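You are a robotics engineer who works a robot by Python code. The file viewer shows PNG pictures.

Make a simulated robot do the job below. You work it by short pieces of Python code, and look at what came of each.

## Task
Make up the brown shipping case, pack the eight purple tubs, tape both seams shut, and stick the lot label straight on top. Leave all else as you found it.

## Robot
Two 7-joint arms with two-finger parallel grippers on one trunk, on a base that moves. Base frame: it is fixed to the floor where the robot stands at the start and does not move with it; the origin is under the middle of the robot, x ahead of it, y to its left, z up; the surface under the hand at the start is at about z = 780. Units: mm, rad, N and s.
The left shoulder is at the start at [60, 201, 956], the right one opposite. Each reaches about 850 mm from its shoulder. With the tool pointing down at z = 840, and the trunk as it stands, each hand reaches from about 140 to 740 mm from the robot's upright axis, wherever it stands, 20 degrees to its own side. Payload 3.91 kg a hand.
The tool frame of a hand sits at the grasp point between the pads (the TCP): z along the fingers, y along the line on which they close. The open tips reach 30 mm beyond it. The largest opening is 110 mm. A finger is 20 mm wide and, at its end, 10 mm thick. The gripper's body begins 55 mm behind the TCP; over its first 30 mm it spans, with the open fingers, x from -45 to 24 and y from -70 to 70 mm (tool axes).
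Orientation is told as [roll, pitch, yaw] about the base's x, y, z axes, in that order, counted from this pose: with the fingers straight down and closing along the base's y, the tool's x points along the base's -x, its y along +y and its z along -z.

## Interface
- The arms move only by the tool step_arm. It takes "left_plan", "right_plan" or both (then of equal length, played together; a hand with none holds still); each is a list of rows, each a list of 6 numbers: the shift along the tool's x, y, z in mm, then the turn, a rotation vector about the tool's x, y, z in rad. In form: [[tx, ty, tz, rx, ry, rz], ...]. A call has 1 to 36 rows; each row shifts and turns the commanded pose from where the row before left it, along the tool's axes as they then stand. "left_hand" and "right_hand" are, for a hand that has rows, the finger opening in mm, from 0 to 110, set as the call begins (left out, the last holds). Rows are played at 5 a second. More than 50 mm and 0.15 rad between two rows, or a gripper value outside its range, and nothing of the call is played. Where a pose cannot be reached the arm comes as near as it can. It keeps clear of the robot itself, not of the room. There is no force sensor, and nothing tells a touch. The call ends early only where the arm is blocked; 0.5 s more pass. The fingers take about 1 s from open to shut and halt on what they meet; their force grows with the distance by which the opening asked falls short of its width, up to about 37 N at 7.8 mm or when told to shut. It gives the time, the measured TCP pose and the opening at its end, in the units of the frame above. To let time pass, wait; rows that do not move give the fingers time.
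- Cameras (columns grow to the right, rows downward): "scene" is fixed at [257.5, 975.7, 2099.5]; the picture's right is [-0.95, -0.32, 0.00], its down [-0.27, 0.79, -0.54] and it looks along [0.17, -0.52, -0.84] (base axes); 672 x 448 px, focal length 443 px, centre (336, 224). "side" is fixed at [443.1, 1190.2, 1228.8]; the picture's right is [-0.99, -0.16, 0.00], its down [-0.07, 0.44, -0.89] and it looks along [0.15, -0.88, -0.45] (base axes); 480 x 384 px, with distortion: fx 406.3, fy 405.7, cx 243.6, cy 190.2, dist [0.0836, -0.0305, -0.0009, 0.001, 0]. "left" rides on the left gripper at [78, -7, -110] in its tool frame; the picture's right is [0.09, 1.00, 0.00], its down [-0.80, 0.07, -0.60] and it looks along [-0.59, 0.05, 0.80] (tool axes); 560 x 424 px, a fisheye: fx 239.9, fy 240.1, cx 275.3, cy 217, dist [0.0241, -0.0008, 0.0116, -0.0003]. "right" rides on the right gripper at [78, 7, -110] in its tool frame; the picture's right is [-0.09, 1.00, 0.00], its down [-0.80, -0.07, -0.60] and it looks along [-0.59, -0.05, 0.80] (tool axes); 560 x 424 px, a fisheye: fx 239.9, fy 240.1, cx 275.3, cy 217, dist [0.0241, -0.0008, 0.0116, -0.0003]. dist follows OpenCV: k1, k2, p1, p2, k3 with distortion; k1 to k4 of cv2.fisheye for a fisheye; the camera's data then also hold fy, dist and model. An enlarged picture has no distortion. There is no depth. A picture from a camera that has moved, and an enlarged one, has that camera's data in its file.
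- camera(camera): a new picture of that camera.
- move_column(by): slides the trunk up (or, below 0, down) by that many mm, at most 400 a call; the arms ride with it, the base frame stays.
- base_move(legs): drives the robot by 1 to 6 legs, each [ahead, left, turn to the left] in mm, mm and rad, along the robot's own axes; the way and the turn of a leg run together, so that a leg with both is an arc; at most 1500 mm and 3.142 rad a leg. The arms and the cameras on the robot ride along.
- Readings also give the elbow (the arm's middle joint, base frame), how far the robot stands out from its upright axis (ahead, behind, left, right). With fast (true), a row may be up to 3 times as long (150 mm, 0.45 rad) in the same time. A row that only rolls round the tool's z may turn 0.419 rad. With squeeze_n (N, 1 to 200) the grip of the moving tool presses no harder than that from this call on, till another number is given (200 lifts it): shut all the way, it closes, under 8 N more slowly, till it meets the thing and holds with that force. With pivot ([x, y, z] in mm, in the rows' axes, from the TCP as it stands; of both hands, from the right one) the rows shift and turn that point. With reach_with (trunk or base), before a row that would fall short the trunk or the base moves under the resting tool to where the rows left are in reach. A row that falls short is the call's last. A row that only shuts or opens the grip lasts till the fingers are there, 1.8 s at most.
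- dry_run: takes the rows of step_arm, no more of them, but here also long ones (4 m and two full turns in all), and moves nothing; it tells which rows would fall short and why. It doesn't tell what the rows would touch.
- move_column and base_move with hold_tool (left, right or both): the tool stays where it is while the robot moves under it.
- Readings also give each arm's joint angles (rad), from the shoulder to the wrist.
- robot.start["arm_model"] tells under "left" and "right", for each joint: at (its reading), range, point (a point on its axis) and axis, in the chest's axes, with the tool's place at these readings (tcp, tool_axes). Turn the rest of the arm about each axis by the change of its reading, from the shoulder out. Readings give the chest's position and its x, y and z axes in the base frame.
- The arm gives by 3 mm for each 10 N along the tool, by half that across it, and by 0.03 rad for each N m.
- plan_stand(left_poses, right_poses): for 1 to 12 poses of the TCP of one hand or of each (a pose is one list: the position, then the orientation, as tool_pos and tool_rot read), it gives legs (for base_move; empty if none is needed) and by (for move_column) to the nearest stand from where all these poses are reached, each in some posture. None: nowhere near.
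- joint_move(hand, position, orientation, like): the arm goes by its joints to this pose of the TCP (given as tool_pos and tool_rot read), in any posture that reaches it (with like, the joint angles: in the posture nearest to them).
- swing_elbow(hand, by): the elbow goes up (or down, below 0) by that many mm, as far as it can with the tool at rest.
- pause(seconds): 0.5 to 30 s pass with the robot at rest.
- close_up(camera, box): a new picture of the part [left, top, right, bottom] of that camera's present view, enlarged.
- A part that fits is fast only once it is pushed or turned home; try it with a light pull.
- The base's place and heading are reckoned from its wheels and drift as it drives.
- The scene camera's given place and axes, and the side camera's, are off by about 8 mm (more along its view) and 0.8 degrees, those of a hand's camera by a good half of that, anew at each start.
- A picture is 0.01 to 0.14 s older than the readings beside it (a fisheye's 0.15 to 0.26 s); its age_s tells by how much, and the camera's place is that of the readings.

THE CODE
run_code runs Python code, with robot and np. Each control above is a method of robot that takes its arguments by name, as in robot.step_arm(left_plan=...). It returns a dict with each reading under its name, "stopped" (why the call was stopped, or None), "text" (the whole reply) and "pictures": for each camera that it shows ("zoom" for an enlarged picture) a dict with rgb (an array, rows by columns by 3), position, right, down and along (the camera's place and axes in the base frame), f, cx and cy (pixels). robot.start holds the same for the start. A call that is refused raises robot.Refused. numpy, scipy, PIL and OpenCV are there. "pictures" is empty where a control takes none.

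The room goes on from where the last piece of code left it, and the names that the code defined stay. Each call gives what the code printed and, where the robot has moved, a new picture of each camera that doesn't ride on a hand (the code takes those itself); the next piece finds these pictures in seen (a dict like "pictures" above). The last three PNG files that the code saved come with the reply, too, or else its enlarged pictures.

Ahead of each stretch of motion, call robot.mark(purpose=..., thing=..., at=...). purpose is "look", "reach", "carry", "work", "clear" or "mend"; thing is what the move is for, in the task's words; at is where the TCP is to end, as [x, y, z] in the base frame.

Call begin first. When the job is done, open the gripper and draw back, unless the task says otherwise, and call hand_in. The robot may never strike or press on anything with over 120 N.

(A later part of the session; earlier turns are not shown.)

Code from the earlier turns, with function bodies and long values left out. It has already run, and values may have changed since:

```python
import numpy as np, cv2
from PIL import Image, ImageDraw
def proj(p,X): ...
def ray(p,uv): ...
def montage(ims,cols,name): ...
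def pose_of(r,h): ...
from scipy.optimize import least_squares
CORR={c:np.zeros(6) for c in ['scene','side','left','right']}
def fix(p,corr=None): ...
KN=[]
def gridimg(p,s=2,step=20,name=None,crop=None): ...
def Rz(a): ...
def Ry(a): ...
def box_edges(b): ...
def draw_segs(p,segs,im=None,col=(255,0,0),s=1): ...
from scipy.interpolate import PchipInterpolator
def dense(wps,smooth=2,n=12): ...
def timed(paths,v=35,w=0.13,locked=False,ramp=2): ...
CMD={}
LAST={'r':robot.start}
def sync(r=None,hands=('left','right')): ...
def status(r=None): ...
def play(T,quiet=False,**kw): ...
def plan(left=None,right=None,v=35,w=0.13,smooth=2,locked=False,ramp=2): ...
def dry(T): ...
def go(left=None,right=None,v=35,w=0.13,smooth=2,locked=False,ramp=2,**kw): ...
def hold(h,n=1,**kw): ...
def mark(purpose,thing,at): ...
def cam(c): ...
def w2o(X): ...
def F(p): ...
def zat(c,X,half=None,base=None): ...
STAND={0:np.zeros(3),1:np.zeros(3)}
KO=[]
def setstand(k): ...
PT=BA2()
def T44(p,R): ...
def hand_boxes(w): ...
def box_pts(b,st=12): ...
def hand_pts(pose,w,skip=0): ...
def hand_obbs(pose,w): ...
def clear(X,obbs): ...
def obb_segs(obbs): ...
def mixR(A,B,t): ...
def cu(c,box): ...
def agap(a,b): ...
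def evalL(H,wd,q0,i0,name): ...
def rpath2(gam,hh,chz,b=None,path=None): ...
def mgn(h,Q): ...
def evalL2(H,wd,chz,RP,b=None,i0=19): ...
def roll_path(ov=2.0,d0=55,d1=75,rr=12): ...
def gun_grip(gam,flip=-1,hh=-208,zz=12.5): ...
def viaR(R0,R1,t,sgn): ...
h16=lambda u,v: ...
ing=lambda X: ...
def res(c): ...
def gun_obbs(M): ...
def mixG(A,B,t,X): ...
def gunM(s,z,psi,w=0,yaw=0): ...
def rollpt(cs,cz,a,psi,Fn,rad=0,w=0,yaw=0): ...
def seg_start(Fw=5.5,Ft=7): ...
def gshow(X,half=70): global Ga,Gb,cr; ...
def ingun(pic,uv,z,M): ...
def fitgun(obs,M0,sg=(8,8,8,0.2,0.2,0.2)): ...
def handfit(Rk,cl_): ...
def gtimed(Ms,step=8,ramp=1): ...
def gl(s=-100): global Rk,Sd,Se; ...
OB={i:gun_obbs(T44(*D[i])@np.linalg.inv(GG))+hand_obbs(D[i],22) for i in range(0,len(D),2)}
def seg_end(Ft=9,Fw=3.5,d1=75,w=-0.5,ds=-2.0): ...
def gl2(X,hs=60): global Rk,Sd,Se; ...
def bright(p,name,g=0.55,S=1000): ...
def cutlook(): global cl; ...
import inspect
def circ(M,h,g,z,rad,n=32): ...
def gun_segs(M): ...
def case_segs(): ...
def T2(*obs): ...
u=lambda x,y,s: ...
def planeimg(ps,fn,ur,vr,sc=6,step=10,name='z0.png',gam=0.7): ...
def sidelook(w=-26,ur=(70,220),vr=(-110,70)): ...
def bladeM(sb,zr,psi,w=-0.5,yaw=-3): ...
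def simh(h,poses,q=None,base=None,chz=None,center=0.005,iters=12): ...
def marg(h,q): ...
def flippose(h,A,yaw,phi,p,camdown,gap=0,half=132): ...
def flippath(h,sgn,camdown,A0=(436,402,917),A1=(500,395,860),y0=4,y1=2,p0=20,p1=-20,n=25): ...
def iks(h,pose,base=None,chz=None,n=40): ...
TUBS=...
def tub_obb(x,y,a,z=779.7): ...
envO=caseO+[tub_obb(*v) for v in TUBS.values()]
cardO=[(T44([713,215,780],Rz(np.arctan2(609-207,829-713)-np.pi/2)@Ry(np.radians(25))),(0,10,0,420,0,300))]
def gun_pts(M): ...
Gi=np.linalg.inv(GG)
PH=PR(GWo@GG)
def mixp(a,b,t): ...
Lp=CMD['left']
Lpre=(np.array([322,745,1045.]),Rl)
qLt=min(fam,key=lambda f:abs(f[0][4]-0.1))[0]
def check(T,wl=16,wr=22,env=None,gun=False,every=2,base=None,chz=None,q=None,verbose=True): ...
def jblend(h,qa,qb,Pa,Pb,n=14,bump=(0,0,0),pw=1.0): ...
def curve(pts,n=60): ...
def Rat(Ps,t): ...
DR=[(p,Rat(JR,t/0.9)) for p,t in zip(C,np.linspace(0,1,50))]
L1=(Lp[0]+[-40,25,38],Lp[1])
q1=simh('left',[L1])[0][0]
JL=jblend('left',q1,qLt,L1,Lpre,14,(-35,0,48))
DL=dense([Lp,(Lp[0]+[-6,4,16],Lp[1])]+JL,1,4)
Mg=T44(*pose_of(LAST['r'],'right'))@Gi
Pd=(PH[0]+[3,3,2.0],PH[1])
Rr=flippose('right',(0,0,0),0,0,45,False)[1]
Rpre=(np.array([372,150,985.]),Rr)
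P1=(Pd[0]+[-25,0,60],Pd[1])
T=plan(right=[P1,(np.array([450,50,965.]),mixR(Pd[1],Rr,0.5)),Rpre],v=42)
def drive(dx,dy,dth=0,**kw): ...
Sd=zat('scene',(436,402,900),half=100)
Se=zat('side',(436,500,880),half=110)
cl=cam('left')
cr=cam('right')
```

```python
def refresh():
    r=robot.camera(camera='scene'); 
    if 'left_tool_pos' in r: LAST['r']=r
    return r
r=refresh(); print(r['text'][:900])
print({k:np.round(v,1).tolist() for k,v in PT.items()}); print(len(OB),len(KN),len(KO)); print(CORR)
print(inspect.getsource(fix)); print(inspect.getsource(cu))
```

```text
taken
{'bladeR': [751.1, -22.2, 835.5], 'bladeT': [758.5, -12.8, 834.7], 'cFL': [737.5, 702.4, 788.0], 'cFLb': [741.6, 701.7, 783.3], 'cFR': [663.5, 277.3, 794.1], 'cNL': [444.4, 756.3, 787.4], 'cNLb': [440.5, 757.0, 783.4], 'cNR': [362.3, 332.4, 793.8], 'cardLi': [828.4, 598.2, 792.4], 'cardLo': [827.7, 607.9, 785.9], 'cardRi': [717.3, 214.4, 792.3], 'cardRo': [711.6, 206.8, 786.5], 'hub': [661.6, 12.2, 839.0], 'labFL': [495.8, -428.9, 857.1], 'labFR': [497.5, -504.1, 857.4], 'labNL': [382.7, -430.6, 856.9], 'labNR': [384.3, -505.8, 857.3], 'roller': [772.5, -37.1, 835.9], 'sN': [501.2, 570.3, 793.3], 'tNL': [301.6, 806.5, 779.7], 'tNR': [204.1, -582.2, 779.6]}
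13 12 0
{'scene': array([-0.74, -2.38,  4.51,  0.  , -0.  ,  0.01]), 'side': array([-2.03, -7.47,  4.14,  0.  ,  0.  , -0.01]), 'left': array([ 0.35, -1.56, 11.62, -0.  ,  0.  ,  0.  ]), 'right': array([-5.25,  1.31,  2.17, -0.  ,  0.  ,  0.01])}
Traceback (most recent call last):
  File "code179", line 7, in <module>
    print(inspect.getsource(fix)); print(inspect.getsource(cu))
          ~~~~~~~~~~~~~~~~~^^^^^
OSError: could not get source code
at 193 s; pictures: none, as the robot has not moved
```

```python
t=open('/workdir/helpers.py').read(); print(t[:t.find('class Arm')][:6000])
sync()
PT2={'hub':None}
def marks(c,Xs,half=22,name='z0.png',cols=4,S=400):
    """enlarged views round predicted points, with a cross at the prediction"""
    b=cam(c); out=[]; ims=[]
    for X in Xs:
        z=zat(c,X,half=half if c in('left','right') else half,base=b); H,W=z['rgb'].shape[:2]; k=S/H
        im=Image.fromarray((255*(np.asarray(z['rgb'])/255.)**0.75).astype(np.uint8)).resize((int(W*k),S),Image.LANCZOS); uu,vv=(proj(F(z),np.array(X,float))+0.5)*k-0.5
        d=ImageDraw.Draw(im,'RGBA')
        for g in range(0,im.width,50): d.line([(g,0),(g,S)],fill=(0,255,255,50)); d.text((g+1,1),str(g),fill=(255,255,0))
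        for g in range(0,S,50): d.line([(0,g),(im.width,g)],fill=(0,255,255,50)); d.text((1,g+1),str(g),fill=(255,255,0))
        for a,b_ in(((-12,0),(-4,0)),((4,0),(12,0)),((0,-12),(0,-4)),((0,4),(0,12))): d.line([(uu+a[0],vv+a[1]),(uu+b_[0],vv+b_[1])],fill=(0,255,0,255))
        ims.append(im); z['k']=k; out.append(z); print(c,len(out)-1,'pred',round(uu),round(vv))
    montage(ims,cols,name); return out
def uvk(z,x,y): return ((x+0.5)/z['k']-0.5,(y+0.5)/z['k']-0.5)
CORN={'LF':(516,534,996),'LN':(334,526,996),'RN':(355,268,996),'RF':(537,280,996)}
ML=marks('left',[w2o(PT['cardLo']),w2o(PT['cardRo']),CORN['LF'],CORN['LN'],CORN['RN'],CORN['RF']],25,'z0.png',3)
MR=marks('right',[w2o(PT['cardRo']),w2o(PT['hub']),(355,268,780),(537,280,780)],25,'z1.png',4)
MS=marks('scene',[CORN['LF'],CORN['LN'],CORN['RN'],CORN['RF'],w2o(PT['hub']),w2o(PT['cardRo'])],14,'z2.png',3,S=330)
```

```text
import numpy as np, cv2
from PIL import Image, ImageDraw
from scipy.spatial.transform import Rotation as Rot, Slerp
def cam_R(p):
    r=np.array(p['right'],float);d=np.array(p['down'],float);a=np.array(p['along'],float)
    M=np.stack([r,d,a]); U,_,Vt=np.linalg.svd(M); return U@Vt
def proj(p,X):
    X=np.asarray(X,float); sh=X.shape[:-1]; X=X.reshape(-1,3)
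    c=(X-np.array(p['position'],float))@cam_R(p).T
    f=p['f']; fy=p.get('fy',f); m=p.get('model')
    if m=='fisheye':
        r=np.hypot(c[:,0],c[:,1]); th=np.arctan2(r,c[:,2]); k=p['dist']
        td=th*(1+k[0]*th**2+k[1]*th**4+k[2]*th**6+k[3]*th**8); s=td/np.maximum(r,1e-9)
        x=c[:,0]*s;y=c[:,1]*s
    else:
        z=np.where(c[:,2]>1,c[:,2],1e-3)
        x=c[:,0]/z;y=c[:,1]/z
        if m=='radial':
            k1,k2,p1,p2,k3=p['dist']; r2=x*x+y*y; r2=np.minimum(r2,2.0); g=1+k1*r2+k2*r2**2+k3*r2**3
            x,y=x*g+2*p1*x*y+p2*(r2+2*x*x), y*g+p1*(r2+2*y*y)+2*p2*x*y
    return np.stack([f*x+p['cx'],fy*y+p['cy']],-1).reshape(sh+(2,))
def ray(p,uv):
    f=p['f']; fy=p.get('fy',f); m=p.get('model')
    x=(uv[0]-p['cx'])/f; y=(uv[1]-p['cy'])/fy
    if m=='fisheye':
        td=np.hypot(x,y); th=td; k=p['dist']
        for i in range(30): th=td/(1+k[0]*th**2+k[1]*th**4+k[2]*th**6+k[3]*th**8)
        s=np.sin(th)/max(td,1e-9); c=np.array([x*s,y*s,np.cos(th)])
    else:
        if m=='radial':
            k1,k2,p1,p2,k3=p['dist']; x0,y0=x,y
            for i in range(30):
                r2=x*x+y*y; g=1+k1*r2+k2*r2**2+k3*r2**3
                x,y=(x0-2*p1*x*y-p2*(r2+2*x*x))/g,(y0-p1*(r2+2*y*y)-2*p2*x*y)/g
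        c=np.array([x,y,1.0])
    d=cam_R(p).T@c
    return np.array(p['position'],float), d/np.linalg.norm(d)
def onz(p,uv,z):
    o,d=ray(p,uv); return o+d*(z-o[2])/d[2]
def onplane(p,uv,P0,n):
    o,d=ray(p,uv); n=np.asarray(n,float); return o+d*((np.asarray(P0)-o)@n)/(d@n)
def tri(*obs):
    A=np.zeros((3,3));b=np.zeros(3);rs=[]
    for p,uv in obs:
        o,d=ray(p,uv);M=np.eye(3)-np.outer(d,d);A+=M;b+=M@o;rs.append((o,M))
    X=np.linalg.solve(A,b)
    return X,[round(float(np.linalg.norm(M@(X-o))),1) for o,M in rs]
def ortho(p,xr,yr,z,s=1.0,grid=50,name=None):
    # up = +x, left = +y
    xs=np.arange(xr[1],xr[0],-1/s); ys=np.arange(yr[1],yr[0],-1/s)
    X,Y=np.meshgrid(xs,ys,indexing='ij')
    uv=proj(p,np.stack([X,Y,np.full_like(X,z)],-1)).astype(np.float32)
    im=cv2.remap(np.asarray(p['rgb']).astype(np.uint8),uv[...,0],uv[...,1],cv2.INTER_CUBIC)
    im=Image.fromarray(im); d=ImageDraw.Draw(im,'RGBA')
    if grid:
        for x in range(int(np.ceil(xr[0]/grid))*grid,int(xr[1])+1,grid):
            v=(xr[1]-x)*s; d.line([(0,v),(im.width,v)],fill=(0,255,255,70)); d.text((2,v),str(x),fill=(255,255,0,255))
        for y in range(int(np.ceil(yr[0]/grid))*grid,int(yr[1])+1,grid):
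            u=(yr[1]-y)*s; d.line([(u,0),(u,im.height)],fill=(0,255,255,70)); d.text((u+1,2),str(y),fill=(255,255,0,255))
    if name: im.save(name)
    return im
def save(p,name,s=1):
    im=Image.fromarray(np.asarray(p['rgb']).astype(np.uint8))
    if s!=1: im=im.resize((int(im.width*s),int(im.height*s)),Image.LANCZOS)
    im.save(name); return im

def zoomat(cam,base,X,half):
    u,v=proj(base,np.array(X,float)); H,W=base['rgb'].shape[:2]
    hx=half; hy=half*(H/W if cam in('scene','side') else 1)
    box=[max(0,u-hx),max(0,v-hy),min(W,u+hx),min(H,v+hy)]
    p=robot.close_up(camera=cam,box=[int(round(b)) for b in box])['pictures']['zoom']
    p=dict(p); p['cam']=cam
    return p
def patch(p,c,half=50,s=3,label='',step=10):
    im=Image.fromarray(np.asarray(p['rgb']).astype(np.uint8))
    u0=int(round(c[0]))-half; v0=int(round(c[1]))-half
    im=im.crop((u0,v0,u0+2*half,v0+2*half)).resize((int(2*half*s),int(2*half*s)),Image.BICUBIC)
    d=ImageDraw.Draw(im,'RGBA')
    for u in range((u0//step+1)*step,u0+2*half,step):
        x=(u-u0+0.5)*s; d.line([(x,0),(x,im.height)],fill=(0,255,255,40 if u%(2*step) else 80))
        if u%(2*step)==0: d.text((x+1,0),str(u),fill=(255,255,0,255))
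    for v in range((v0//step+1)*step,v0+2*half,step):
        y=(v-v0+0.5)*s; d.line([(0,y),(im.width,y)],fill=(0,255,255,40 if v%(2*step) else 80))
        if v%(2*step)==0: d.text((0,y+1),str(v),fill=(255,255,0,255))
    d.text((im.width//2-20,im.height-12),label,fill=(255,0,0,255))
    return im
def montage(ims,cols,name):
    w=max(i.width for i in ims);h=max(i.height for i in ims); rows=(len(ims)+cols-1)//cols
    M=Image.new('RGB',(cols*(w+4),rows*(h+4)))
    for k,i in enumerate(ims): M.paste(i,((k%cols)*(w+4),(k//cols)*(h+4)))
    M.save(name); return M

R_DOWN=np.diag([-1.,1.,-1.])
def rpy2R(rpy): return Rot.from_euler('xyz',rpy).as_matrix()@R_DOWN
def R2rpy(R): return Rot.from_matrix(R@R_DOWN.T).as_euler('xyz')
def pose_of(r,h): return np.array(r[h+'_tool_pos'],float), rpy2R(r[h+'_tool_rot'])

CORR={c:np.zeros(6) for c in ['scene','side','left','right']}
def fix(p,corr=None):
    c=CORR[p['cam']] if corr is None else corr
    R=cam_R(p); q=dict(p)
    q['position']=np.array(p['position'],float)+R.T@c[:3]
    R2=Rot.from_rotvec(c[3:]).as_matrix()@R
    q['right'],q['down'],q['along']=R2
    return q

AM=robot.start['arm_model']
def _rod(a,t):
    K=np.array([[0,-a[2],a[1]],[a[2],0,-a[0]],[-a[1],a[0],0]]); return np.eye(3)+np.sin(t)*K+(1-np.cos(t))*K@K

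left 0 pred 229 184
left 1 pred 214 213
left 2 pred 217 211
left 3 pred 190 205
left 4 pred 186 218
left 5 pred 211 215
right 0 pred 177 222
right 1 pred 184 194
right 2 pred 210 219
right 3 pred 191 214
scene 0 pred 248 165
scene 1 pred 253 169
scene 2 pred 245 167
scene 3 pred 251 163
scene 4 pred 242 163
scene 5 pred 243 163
at 193 s; pictures: z0.png, z1.png, z2.png
```

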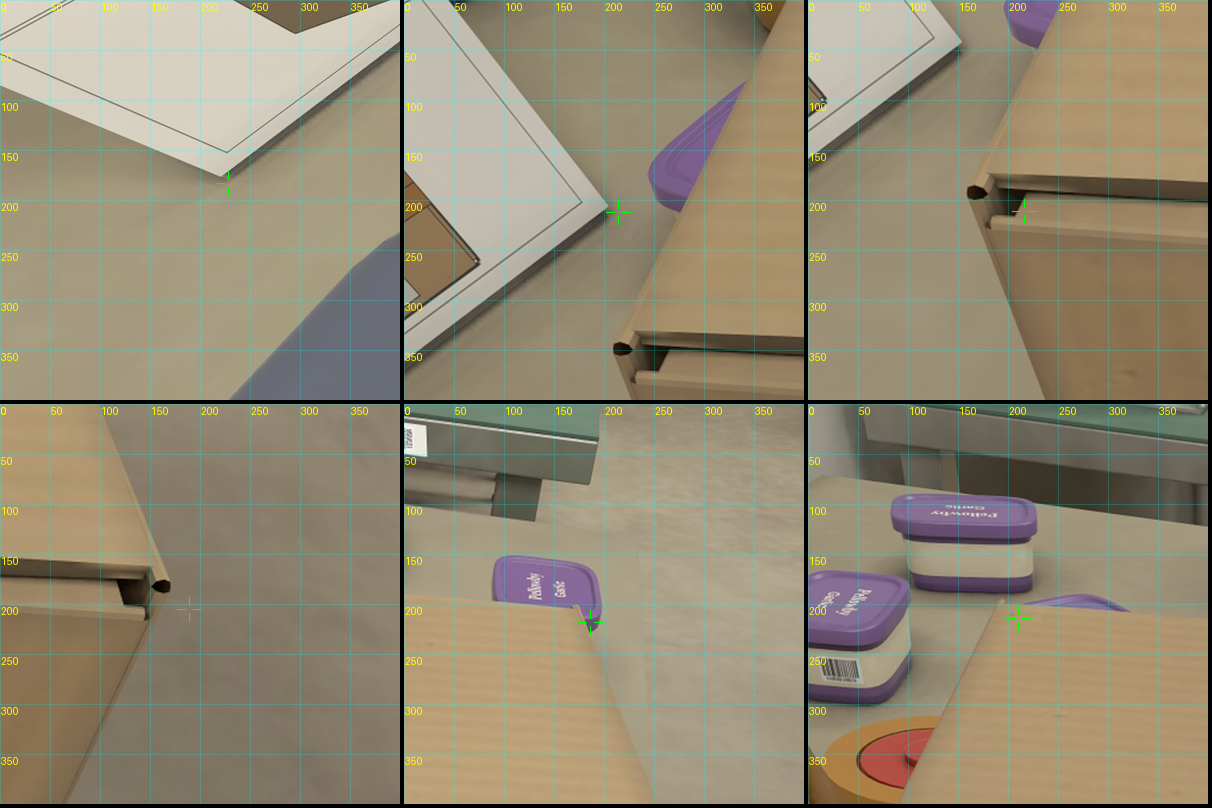

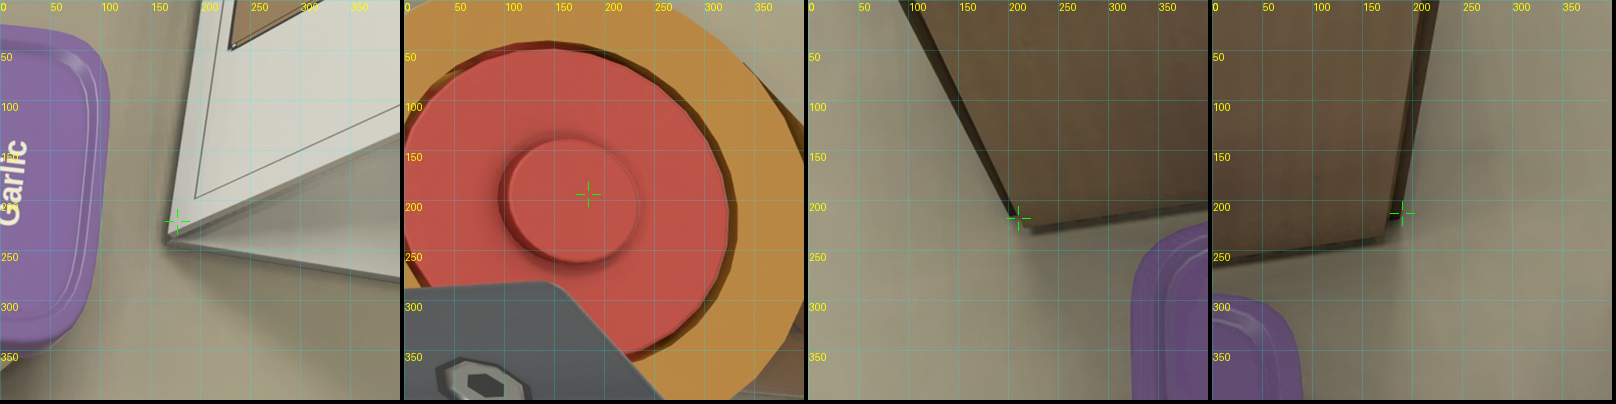

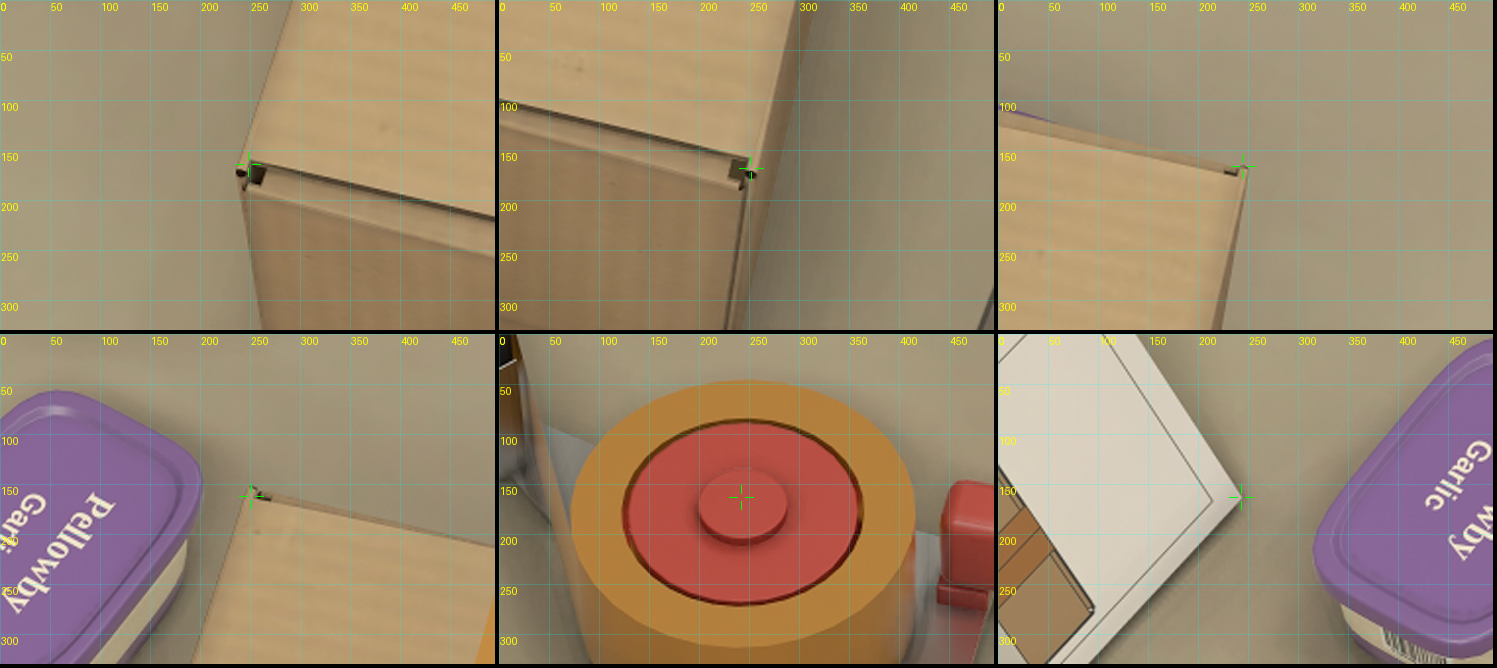

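```python
def register(obs,known,t0,guess,zprior={}):
    """obs: (pic,name,uv). world points; solves odometry drift t=(x,y,th)"""
    names=[n for n in guess]; 
    def res(x,det=False):
        t=x[:3]; X={**known,**{n:x[3+3*i:6+3*i] for i,n in enumerate(names)}}; r_=[]
        for p,n,uv in obs:
            o,d=ray(fix(p),uv); P=np.array(X[n],float)
            if p['cam'] in('left','right'): P=Rz(t[2])@P+[t[0],t[1],0]
            v=P-o; e=v-d*(v@d); r_+=list(e/(0.7 if p['cam'] in('scene','side') else 1.0))
            if det: print(p['cam'],n,e.round(1))
        for n,z in zprior.items(): r_.append((X[n][2]-z)/0.7)
        return np.array(r_+list((t-t0)/np.array([20,20,0.012])))
    s=least_squares(res,np.concatenate([t0]+[np.array(guess[n],float) for n in names]),x_scale='jac'); res(s.x,True)
    return s.x[:3],{n:s.x[3+3*i:6+3*i] for i,n in enumerate(names)}
obs=[(ML[0],'cardLo',uvk(ML[0],222,177)),(ML[1],'cardRo',uvk(ML[1],204,207)),(ML[2],'LF',uvk(ML[2],169,192)),(ML[3],'LN',uvk(ML[3],162,182)),(ML[4],'RN',uvk(ML[4],172,202)),(ML[5],'RF',uvk(ML[5],193,197)),
(MR[0],'cardRo',uvk(MR[0],167,235)),(MR[1],'hub',uvk(MR[1],170,201)),(MS[0],'LF',uvk(MS[0],241,173)),(MS[1],'LN',uvk(MS[1],251,174)),(MS[2],'RN',uvk(MS[2],245,168)),(MS[3],'RF',uvk(MS[3],252,154)),(MS[4],'hub',uvk(MS[4],243,168))]
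t2,X2=register(obs,{k:PT[k] for k in('cardLo','cardRo')},STAND[1],{**CORN,'hub':PT['hub']},{'hub':839})
print(t2*[1,1,1000],STAND[1]*[1,1,1000]); STAND[2]=t2; setstand(2)
for k,v in X2.items(): print(k,v.round(1),w2o(v).round(1))
K={k:w2o(v) for k,v in X2.items()}
print(np.linalg.norm(K['LF']-K['RF']),np.linalg.norm(K['LN']-K['RN']),np.linalg.norm(K['LF']-K['LN']),np.linalg.norm(K['RF']-K['RN']))
ang=lambda v:np.degrees(np.arctan2(v[1],v[0]))
print(ang(K['LF']-K['RF'])-90,ang(K['LN']-K['RN'])-90,ang(K['LF']-K['LN']),ang(K['RF']-K['RN']),np.mean([K[k] for k in CORN],0))
```

```text
left cardLo [-0.1 -0.8  0.1]
left cardRo [-2.1 -0.7 -0.8]
left LF [ 0.7  0.5 -0. ]
left LN [-1.2  1.  -0.5]
left RN [-1.7  0.4 -0.4]
left RF [-1.3 -0.4 -0.1]
right cardRo [ 4.3 -0.2  3. ]
right hub [1.5 0.3 1.1]
scene LF [-0.3 -0.2  0. ]
scene LN [ 0.6 -0.5  0.2]
scene RN [ 0.8 -0.2  0.2]
scene RF [0.6 0.2 0. ]
scene hub [-0.8 -0.2 -0.1]
[ -0.21  11.65 -15.66] [-1.01  8.17 -7.1 ]
LF [ 512.6  533.7 1001.1] [ 520.7  537.3 1001.1]
LN [ 331.6  523.2 1001.5] [ 339.5  529.6 1001.5]
RN [ 354.6  265.1 1000.2] [ 358.5  271.1 1000.2]
RF [536.5 275.5 999.7] [540.5 278.7 999.7]
hub [660.1  13.5 838.6] [660.   14.8 838.6]
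259.3383517796474 259.16901014814164 181.29718325994335 182.23455143525635
4.400571605409425 4.194615289846283 2.4269111067496314 2.3835346912303756 [ 439.8   404.2  1000.62]
at 193 s; pictures: none, as the robot has not moved
```

```python
t2,X2=register(obs,{k:PT[k] for k in('cardLo','cardRo')},STAND[1],{**CORN,'hub':PT['hub']},{'hub':839,'LF':995,'LN':995,'RN':995,'RF':995})
print(t2*[1,1,1000]); STAND[2]=t2; setstand(2)
K={k:w2o(v) for k,v in X2.items()}
for k,v in K.items(): print(k,v.round(1))
print(np.linalg.norm(K['LF']-K['RF']),np.linalg.norm(K['LN']-K['RN']),np.linalg.norm(K['LF']-K['LN']),np.linalg.norm(K['RF']-K['RN']))
print(ang(K['LF']-K['RF'])-90,ang(K['LN']-K['RN'])-90,ang(K['LF']-K['LN']),ang(K['RF']-K['RN']),np.mean([K[k] for k in CORN],0))
print(cl['position'],pose_of(LAST['r'],'left')[0]+pose_of(LAST['r'],'left')[1]@np.array([78,-7,-110]))
print(cr['position'],pose_of(LAST['r'],'right')[0]+pose_of(LAST['r'],'right')[1]@np.array([78,7,-110]))
print(LAST['r']['chest axes'])
```

```text
left cardLo [-0.8 -1.3 -0.6]
left cardRo [-2.2 -1.  -0.4]
left LF [-1.2  0.7 -1.7]
left LN [ 0.1  1.4 -1.8]
left RN [-0.9  1.  -2.6]
left RF [-1.7  0.3 -2.3]
right cardRo [ 4.6 -0.9  2.8]
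right hub [ 2.1 -0.2  1.4]
scene LF [ 0.6 -0.4  0.3]
scene LN [-0.  -0.7  0.3]
scene RN [ 0.5 -0.5  0.3]
scene RF [ 0.8 -0.1  0.3]
scene hub [-1.   0.1 -0.4]
[  0.89   7.7  -11.27]
LF [521.7 533.2 995.6]
LN [338.1 524.5 995.6]
RN [358.4 265.6 995.9]
RF [541.7 274.2 995.8]
hub [660.7  14.3 838.7]
259.70507691711794 259.7062020633736 183.78361324504874 183.48186949012234
4.419335683845901 4.485938791174618 2.699448257147914 2.696874884936722 [439.95 399.38 995.73]
[ 420.5  700.4 1144.6] [ 419.86  702.03 1142.22]
[ 474.    -4.2 1116.3] [ 474.01   -2.83 1117.65]
[[1.0, -0.0081, -0.0022], [0.0081, 1.0, 0.0005], [0.0022, -0.0006, 1.0]]
at 193 s; pictures: none, as the robot has not moved
```

```python
BASE=[-6.5,391.6,-0.008]; CHZ=1137
A0=np.array([440,399.4,915.5]); A1=np.array([482,398,862.5]); Y0=2.7; Y1=2.0
PHI=np.array([0,0,0,8,34,60,90,132,160,176,180,180.]); TT=np.array([0,.04,.08,.14,.28,.39,.52,.70,.83,.92,.96,1.])
ZZ=np.array([915.5,925,940,958,975,972,955,930,905,885,876,868])
PP=np.array([8,8,8,8,8,8,4,-16,-30,-35,-35,-35.])
def flipat(t,h,gap):
    f=lambda Y:float(PchipInterpolator(TT,Y)(t)); ph=f(PHI); u_=np.clip((t-0.1)/0.8,0,1); u_=u_*u_*(3-2*u_)
    A=A0*(1-u_)+A1*u_; A[2]=f(ZZ)
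    return flippose(h,A,Y0+(Y1-Y0)*u_,-ph,f(PP),False,gap=gap),T44(A,Rz(np.radians(Y0+(Y1-Y0)*u_))@Ry(np.radians(-ph)))
pre={h:flipat(0,h,22)[0] for h in('left','right')}
tubsO=[tub_obb(*v) for v in TUBS.values()]
caseO=[(T44([440,399.4,779.7],Rz(np.radians(3.5))),(-95,95,-132,132,0,218))]
T=plan(left=[(pre['left'][0]+[-2,22,70],pre['left'][1]),pre['left']],right=[(np.array([455,130,950.]),mixR(CMD['right'][1],pre['right'][1],0.6)),pre['right']],v=36)
O=check(T,wl=100,wr=100,env=caseO+tubsO,base=BASE,chz=CHZ,every=2)
TF={h:[flipat(t,h,-5)[0] for t in np.linspace(0,1,31)] for h in('left','right')}
O2=check(TF,wl=100,wr=100,env=tubsO+[(np.eye(4),(250,1000,-600,800,700,779.7))],base=BASE,chz=CHZ,q={h:O[h][-1][0] for h in O},every=3)
cp=box_pts((-97,97,-132,132,-137,82),20)
print([round((cp@M[:3,:3].T+M[:3,3])[:,2].min()-779.7) for M in [flipat(t,'left',0)[1] for t in np.linspace(0,1,21)]])
```

```text
0 L env 56 R env 173 arms 279 hands 524 armenv 124 238 l [0.8  0.73 0.32 1.73 0.69 1.33 0.71] r [ 0.97  0.87  0.64  1.3  -0.06  1.33  1.12]
2 L env 44 R env 126 arms 279 hands 461 armenv 112 189 l [0.81 0.85 0.32 1.68 0.69 1.31 0.66] r [0.99 0.96 0.68 1.38 0.03 1.28 1.09]
4 L env 34 R env 85 arms 279 hands 385 armenv 102 124 l [0.81 0.98 0.31 1.63 0.68 1.28 0.6 ] r [0.99 1.11 0.72 1.44 0.12 1.22 1.02]
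6 L env 23 R env 32 arms 279 hands 321 armenv 91 72 l [0.81 1.07 0.3  1.59 0.66 1.24 0.56] r [0.98 1.26 0.74 1.47 0.17 1.18 0.96]
7 L env 21 R env 21 arms 279 hands 308 armenv 89 63 l [0.81 1.09 0.3  1.58 0.66 1.23 0.56] r [0.97 1.29 0.74 1.47 0.18 1.17 0.94]
0 L env 104 R env 56 arms 279 hands 254 armenv 106 58 l [0.78 1.1  0.32 1.62 0.69 1.16 0.54] r [0.94 1.3  0.74 1.51 0.2  1.09 0.94]
3 L env 135 R env 87 arms 279 hands 254 armenv 138 90 l [0.78 1.02 0.35 1.68 0.71 1.16 0.56] r [0.95 1.23 0.77 1.57 0.23 1.09 0.95]
6 L env 151 R env 103 arms 279 hands 254 armenv 158 110 l [0.84 0.98 0.43 1.73 0.7  1.11 0.3 ] r [1.01 1.22 0.87 1.62 0.2  1.03 0.72]
9 L env 145 R env 97 arms 279 hands 254 armenv 162 114 l [ 0.91  1.    0.53  1.75  0.67  1.06 -0.02] r [1.07 1.27 0.96 1.65 0.13 0.98 0.43]
12 L env 129 R env 81 arms 279 hands 254 armenv 154 106 l [ 0.99  1.08  0.63  1.74  0.62  1.01 -0.41] r [1.12 1.37 1.05 1.64 0.03 0.96 0.08]
15 L env 112 R env 64 arms 279 hands 254 armenv 130 86 l [ 1.02  1.21  0.7   1.63  0.5   1.06 -0.73] r [ 1.12  1.51  1.11  1.53 -0.08  1.06 -0.27]
18 L env 97 R env 49 arms 279 hands 254 armenv 119 74 l [ 0.96  1.3   0.74  1.46  0.32  1.2  -1.  ] r [ 1.03  1.58  1.16  1.35 -0.19  1.26 -0.61]
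21 L env 93 R env 56 arms 279 hands 254 armenv 126 78 l [ 0.87  1.3   0.77  1.33  0.11  1.29 -1.25] r [ 0.91  1.55  1.17  1.22 -0.34  1.41 -0.94]
24 L env 95 R env 66 arms 279 hands 254 armenv 133 85 l [ 0.83  1.23  0.78  1.38 -0.07  1.17 -1.48] r [ 0.88  1.48  1.16  1.28 -0.51  1.33 -1.21]
27 L env 94 R env 64 arms 279 hands 254 armenv 128 80 l [ 0.87  1.17  0.8   1.54 -0.21  0.9  -1.68] r [ 0.93  1.42  1.15  1.45 -0.67  1.1  -1.39]
30 L env 80 R env 40 arms 279 hands 254 armenv 108 60 l [ 0.92  1.2   0.81  1.58 -0.26  0.8  -1.78] r [ 0.97  1.44  1.12  1.49 -0.71  1.   -1.49]
[-1, 12, 28, 29, 28, 28, 28, 32, 42, 55, 70, 65, 46, 33, 23, 18, 15, 15, 17, 16, 6]
at 193 s; pictures: none, as the robot has not moved
```

```python
mark('reach','shipping case, both end walls',pre['right'][0])
play(T,left_hand=100,right_hand=100)
Sd=zat('scene',(436,402,920),half=110); cl=cam('left'); cr=cam('right')
cs=obb_segs([(T44([440,399.4,779.7],Rz(np.radians(3.5))),(-93.5,93.5,-132,132,90,218))])
fs=lambda h,w:[(CMDp[h][0]+CMDp[h][1]@a,CMDp[h][0]+CMDp[h][1]@b) for bx in hand_boxes(w)[:2] for a,b in box_edges(bx)]
CMDp={h:pose_of(LAST['r'],h) for h in CMD}
draw_segs(F(Sd),cs+fs('left',100)+fs('right',100),s=1.6).save('z0.png')
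draw_segs(F(cl),cs+fs('left',100),s=1.8).save('z1.png'); draw_segs(F(cr),cs+fs('right',100),s=1.8).save('z2.png')
```

```text
left pos [431.5 585.3 921.4] err [0.2 1.  1.7] rot err [-0. -0. -0.] w 99.7 q [0.8  1.08 0.28 1.59 0.68 1.24 0.54] elbow [ 263.  847. 1214.]
right pos [448.7 213.6 920. ] err [-0.  -0.9  0.3] rot err [-0.  0.  0.] w 99.9 q [0.99 1.3  0.76 1.47 0.16 1.17 0.96] elbow [ 228.  -97. 1129.]
t 195.5 base [-10.2, 395.3, -0.015] chest [-5.5, 391.6, 1137.2]
at 196 s; pictures: scene, side, z0.png, z1.png, z2.png
```

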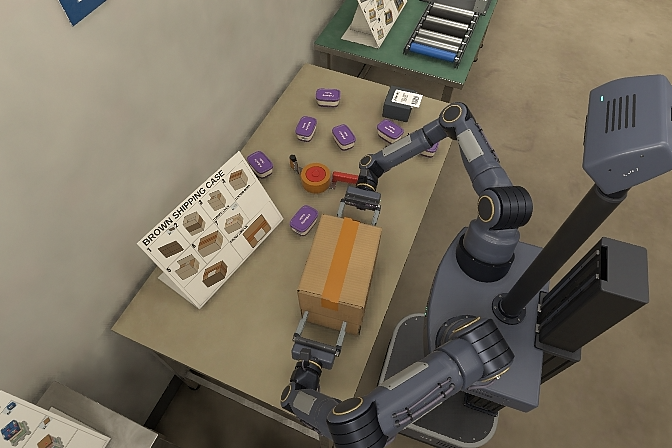

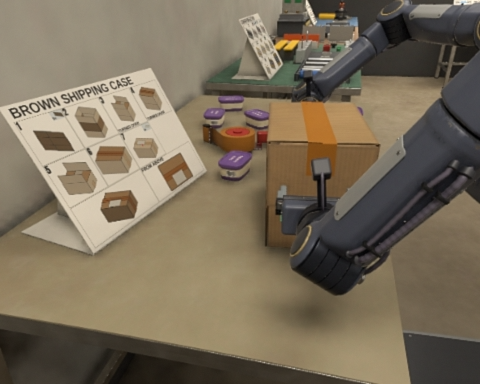

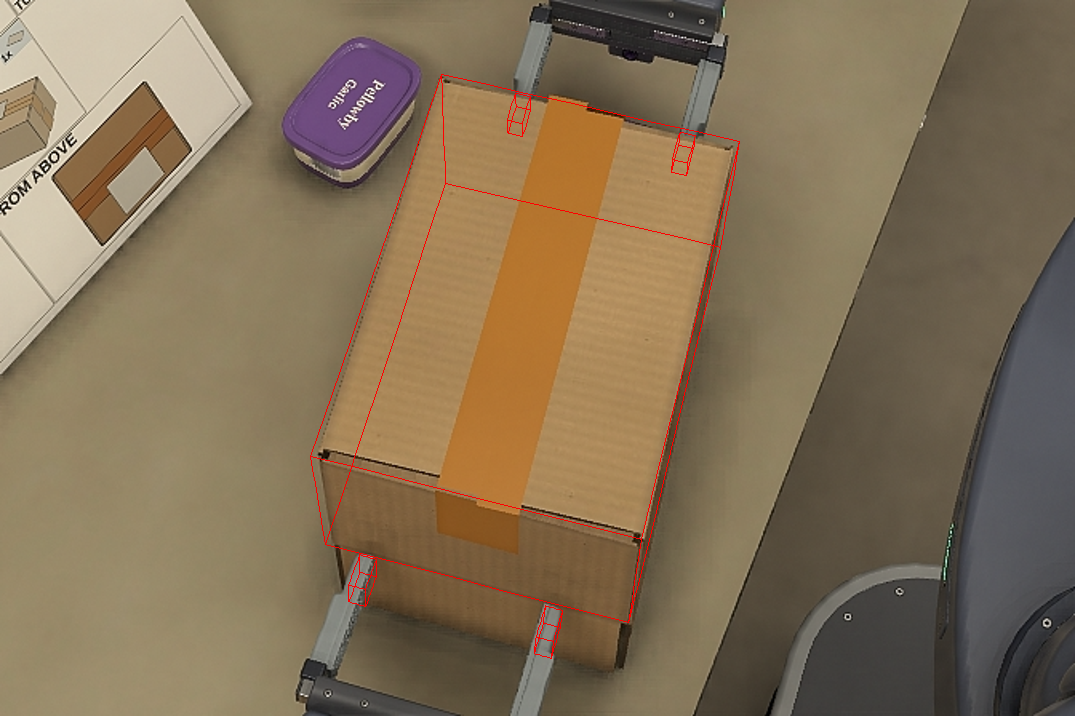

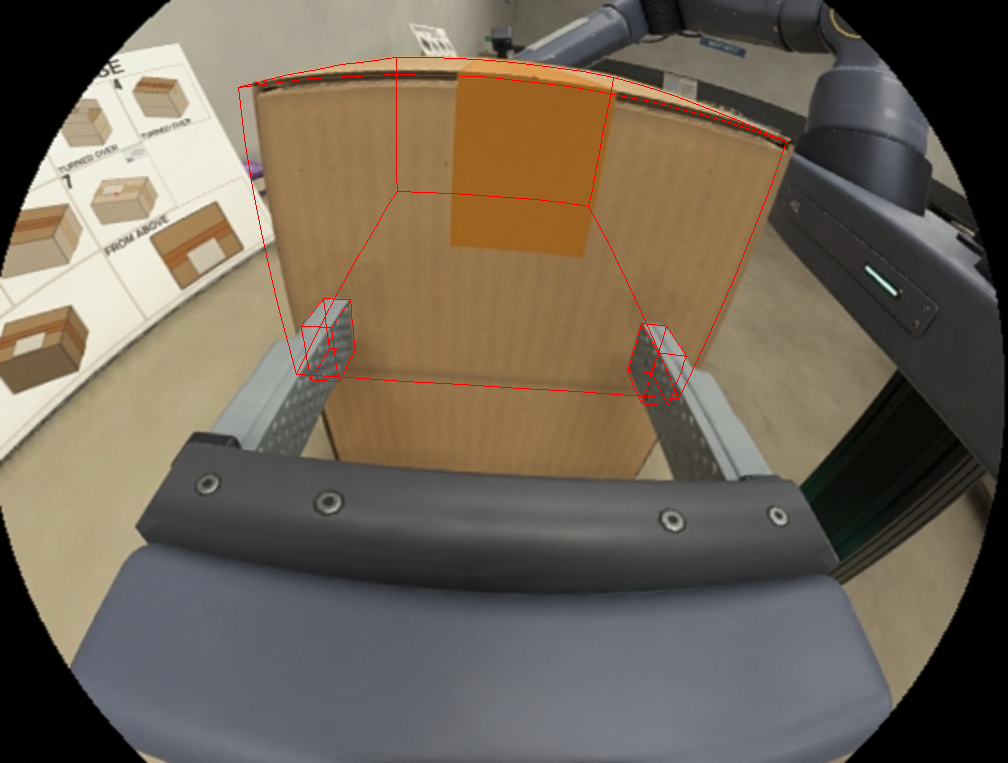

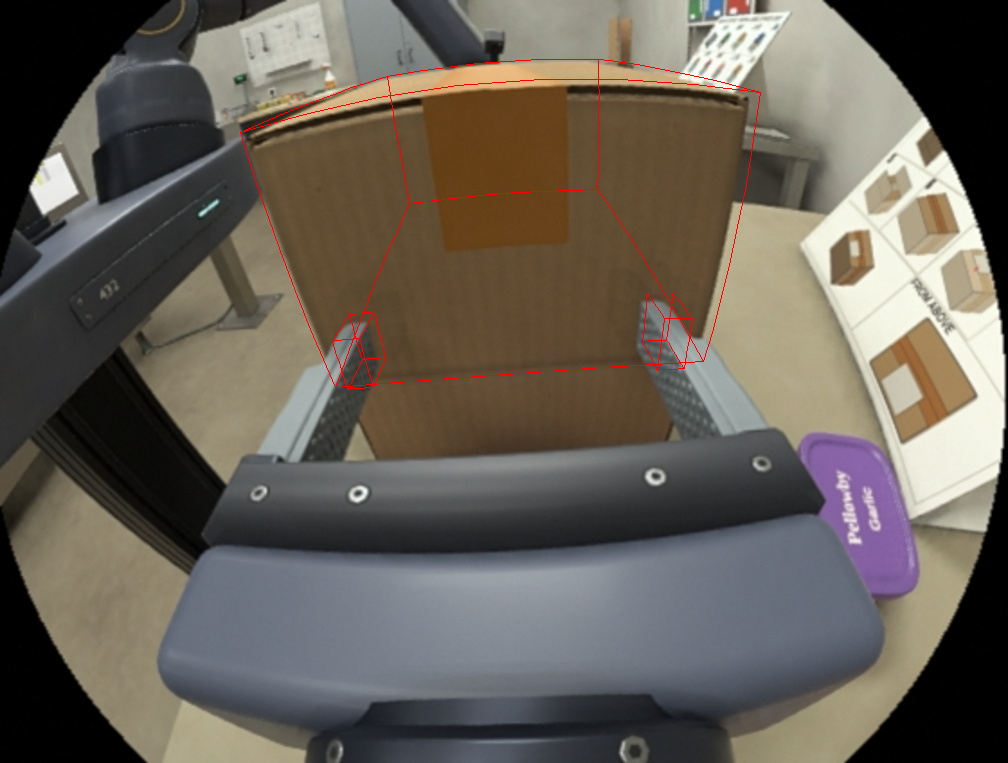

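```python
mark('reach','shipping case, clamp end walls',flipat(0,'right',-5)[0][0])
T={h:[flipat(0,h,g)[0] for g in(15,6,0,-3,-5.5)] for h in('left','right')}
play(T)
mark('carry','shipping case, turn over',flipat(1,'right',-5)[0][0])
T={h:[flipat(t,h,-5.5)[0] for t in(0.025,0.06)] for h in('left','right')}
play(T)
Se=zat('side',(436,500,860),half=110); gridimg(Se,2,20,'z0.png')
cl=cam('left'); cr=cam('right'); montage([Image.fromarray(c['rgb']).resize((840,636),Image.LANCZOS) for c in(cl,cr)],2,'z2.png')
```

```text
left pos [433.4 563.4 921.1] err [0.8 6.6 1.4] rot err [ 0. -0.  0.] w 99.7 q [0.77 1.09 0.3  1.63 0.7  1.18 0.53] elbow [ 267.  843. 1216.]
right pos [447.6 235.1 920.1] err [ 0.2 -6.9  0.4] rot err [ 0.  0. -0.] w 99.9 q [0.97 1.31 0.76 1.51 0.17 1.11 0.96] elbow [ 235.  -92. 1125.]
t 196.8 base [-10.2, 395.3, -0.015] chest [-5.9, 391.9, 1137.3]
left pos [432.3 562.9 935.1] err [-0.3  6.1 -1.4] rot err [ 0. -0. -0.] w 99.7 q [0.77 1.05 0.3  1.66 0.71 1.18 0.55] elbow [ 266.  840. 1228.]
right pos [447.7 234.9 934.5] err [ 0.3 -7.1 -2. ] rot err [-0.  0. -0.] w 99.9 q [0.97 1.27 0.78 1.54 0.18 1.1  0.97] elbow [ 233.  -93. 1141.]
t 197.7 base [-10.2, 395.3, -0.015] chest [-5.4, 391.6, 1137.2]
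at 198 s; pictures: scene, side, z0.png, z2.png
```

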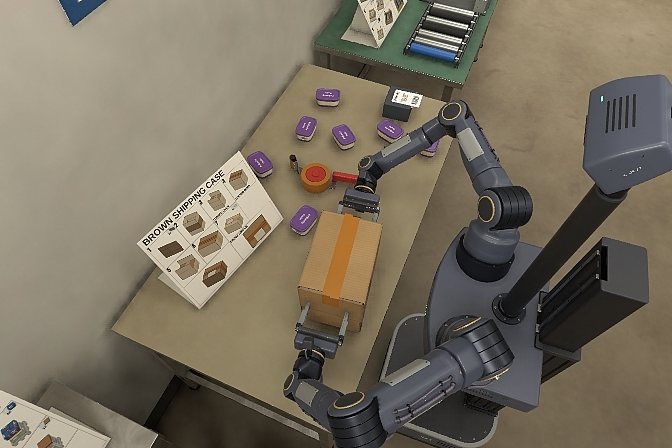

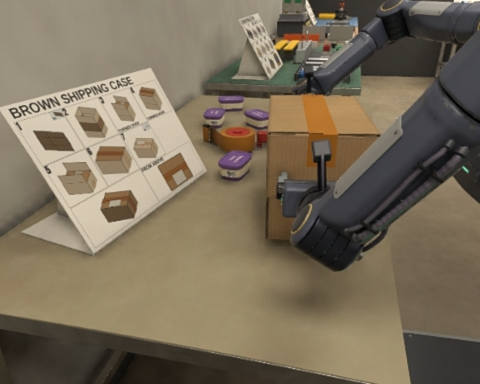

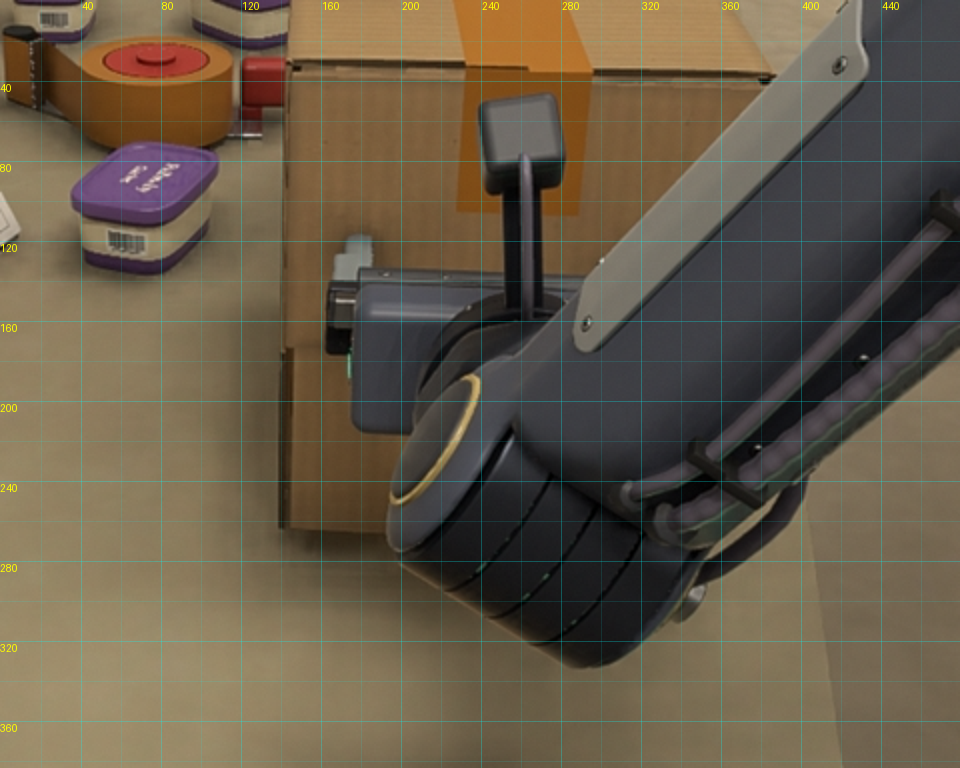

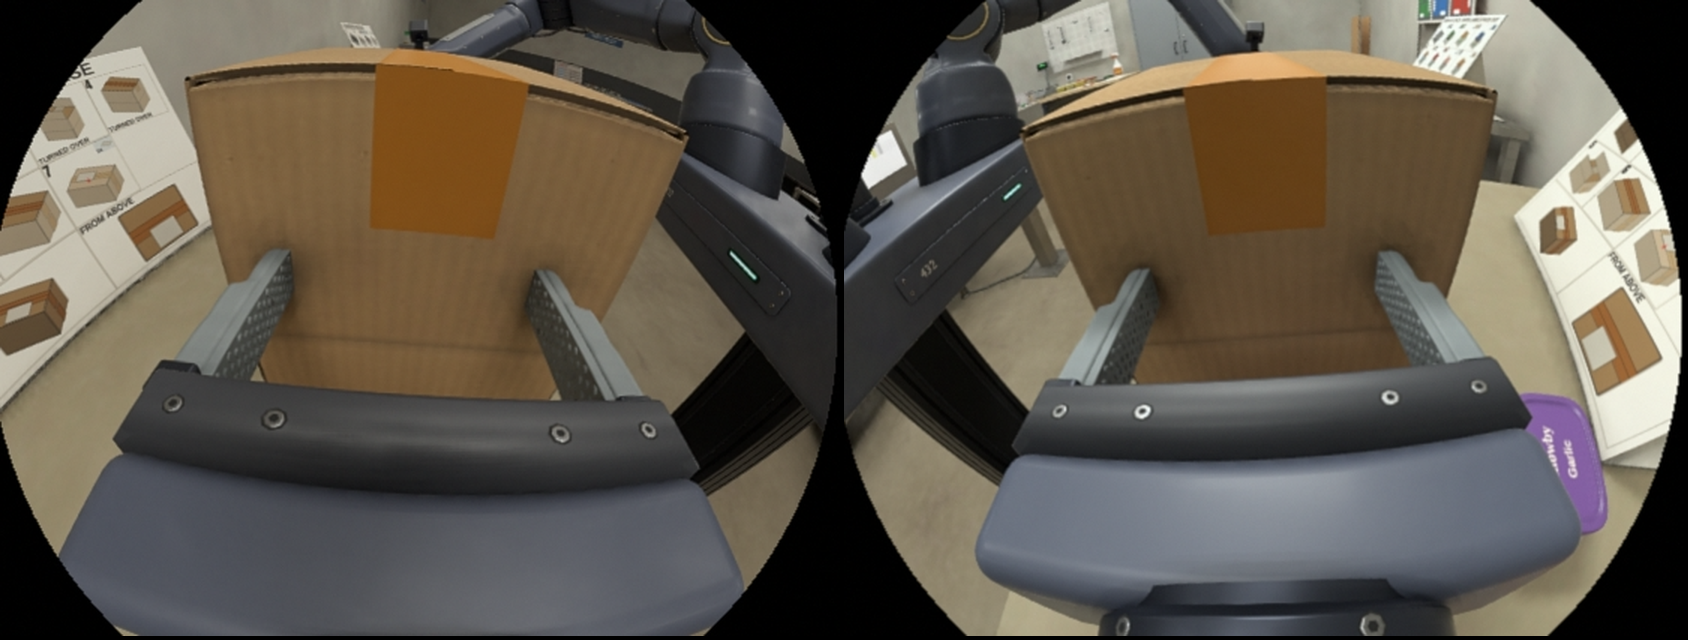

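```python
ts=np.linspace(0.06,0.94,90)
gp=lambda t:-5.5-1.5*np.clip((t-0.55)/0.3,0,1)
D={h:[flipat(t,h,gp(t))[0] for t in ts] for h in('left','right')}
T=timed(D,v=20,w=0.112,locked=True,ramp=2); print(len(T['left']))
dry(T)
play(T)
Se=zat('side',(470,450,880),half=110); gridimg(Se,2,20,'z0.png'); Sd=zat('scene',(480,400,900),half=100); gridimg(Sd,1.6,20,'z1.png')
cl=cam('left'); cr=cam('right'); montage([Image.fromarray(c['rgb']).resize((840,636),Image.LANCZOS) for c in(cl,cr)],2,'z2.png')
```

```text
32
32 rows; every row is in reach
left pos [476.8 560.3 899.6] err [-0.2  7.1  2. ] rot err [ 0.01 -0.    0.  ] w 99.8 q [ 0.91  1.15  0.81  1.6  -0.24  0.81 -1.75] elbow [ 245.  868. 1184.]
right pos [488.4 231.9 896.5] err [  0.6 -10.9  -1.1] rot err [-0.01 -0.01 -0.  ] w 99.9 q [ 1.02  1.56  1.32  1.49 -0.93  1.15 -1.34] elbow [ 222.  -80. 1043.]
t 204.6 base [-10.2, 395.3, -0.015] chest [-5.2, 392.4, 1138.1]
at 205 s; pictures: scene, side, z0.png, z1.png, z2.png
```

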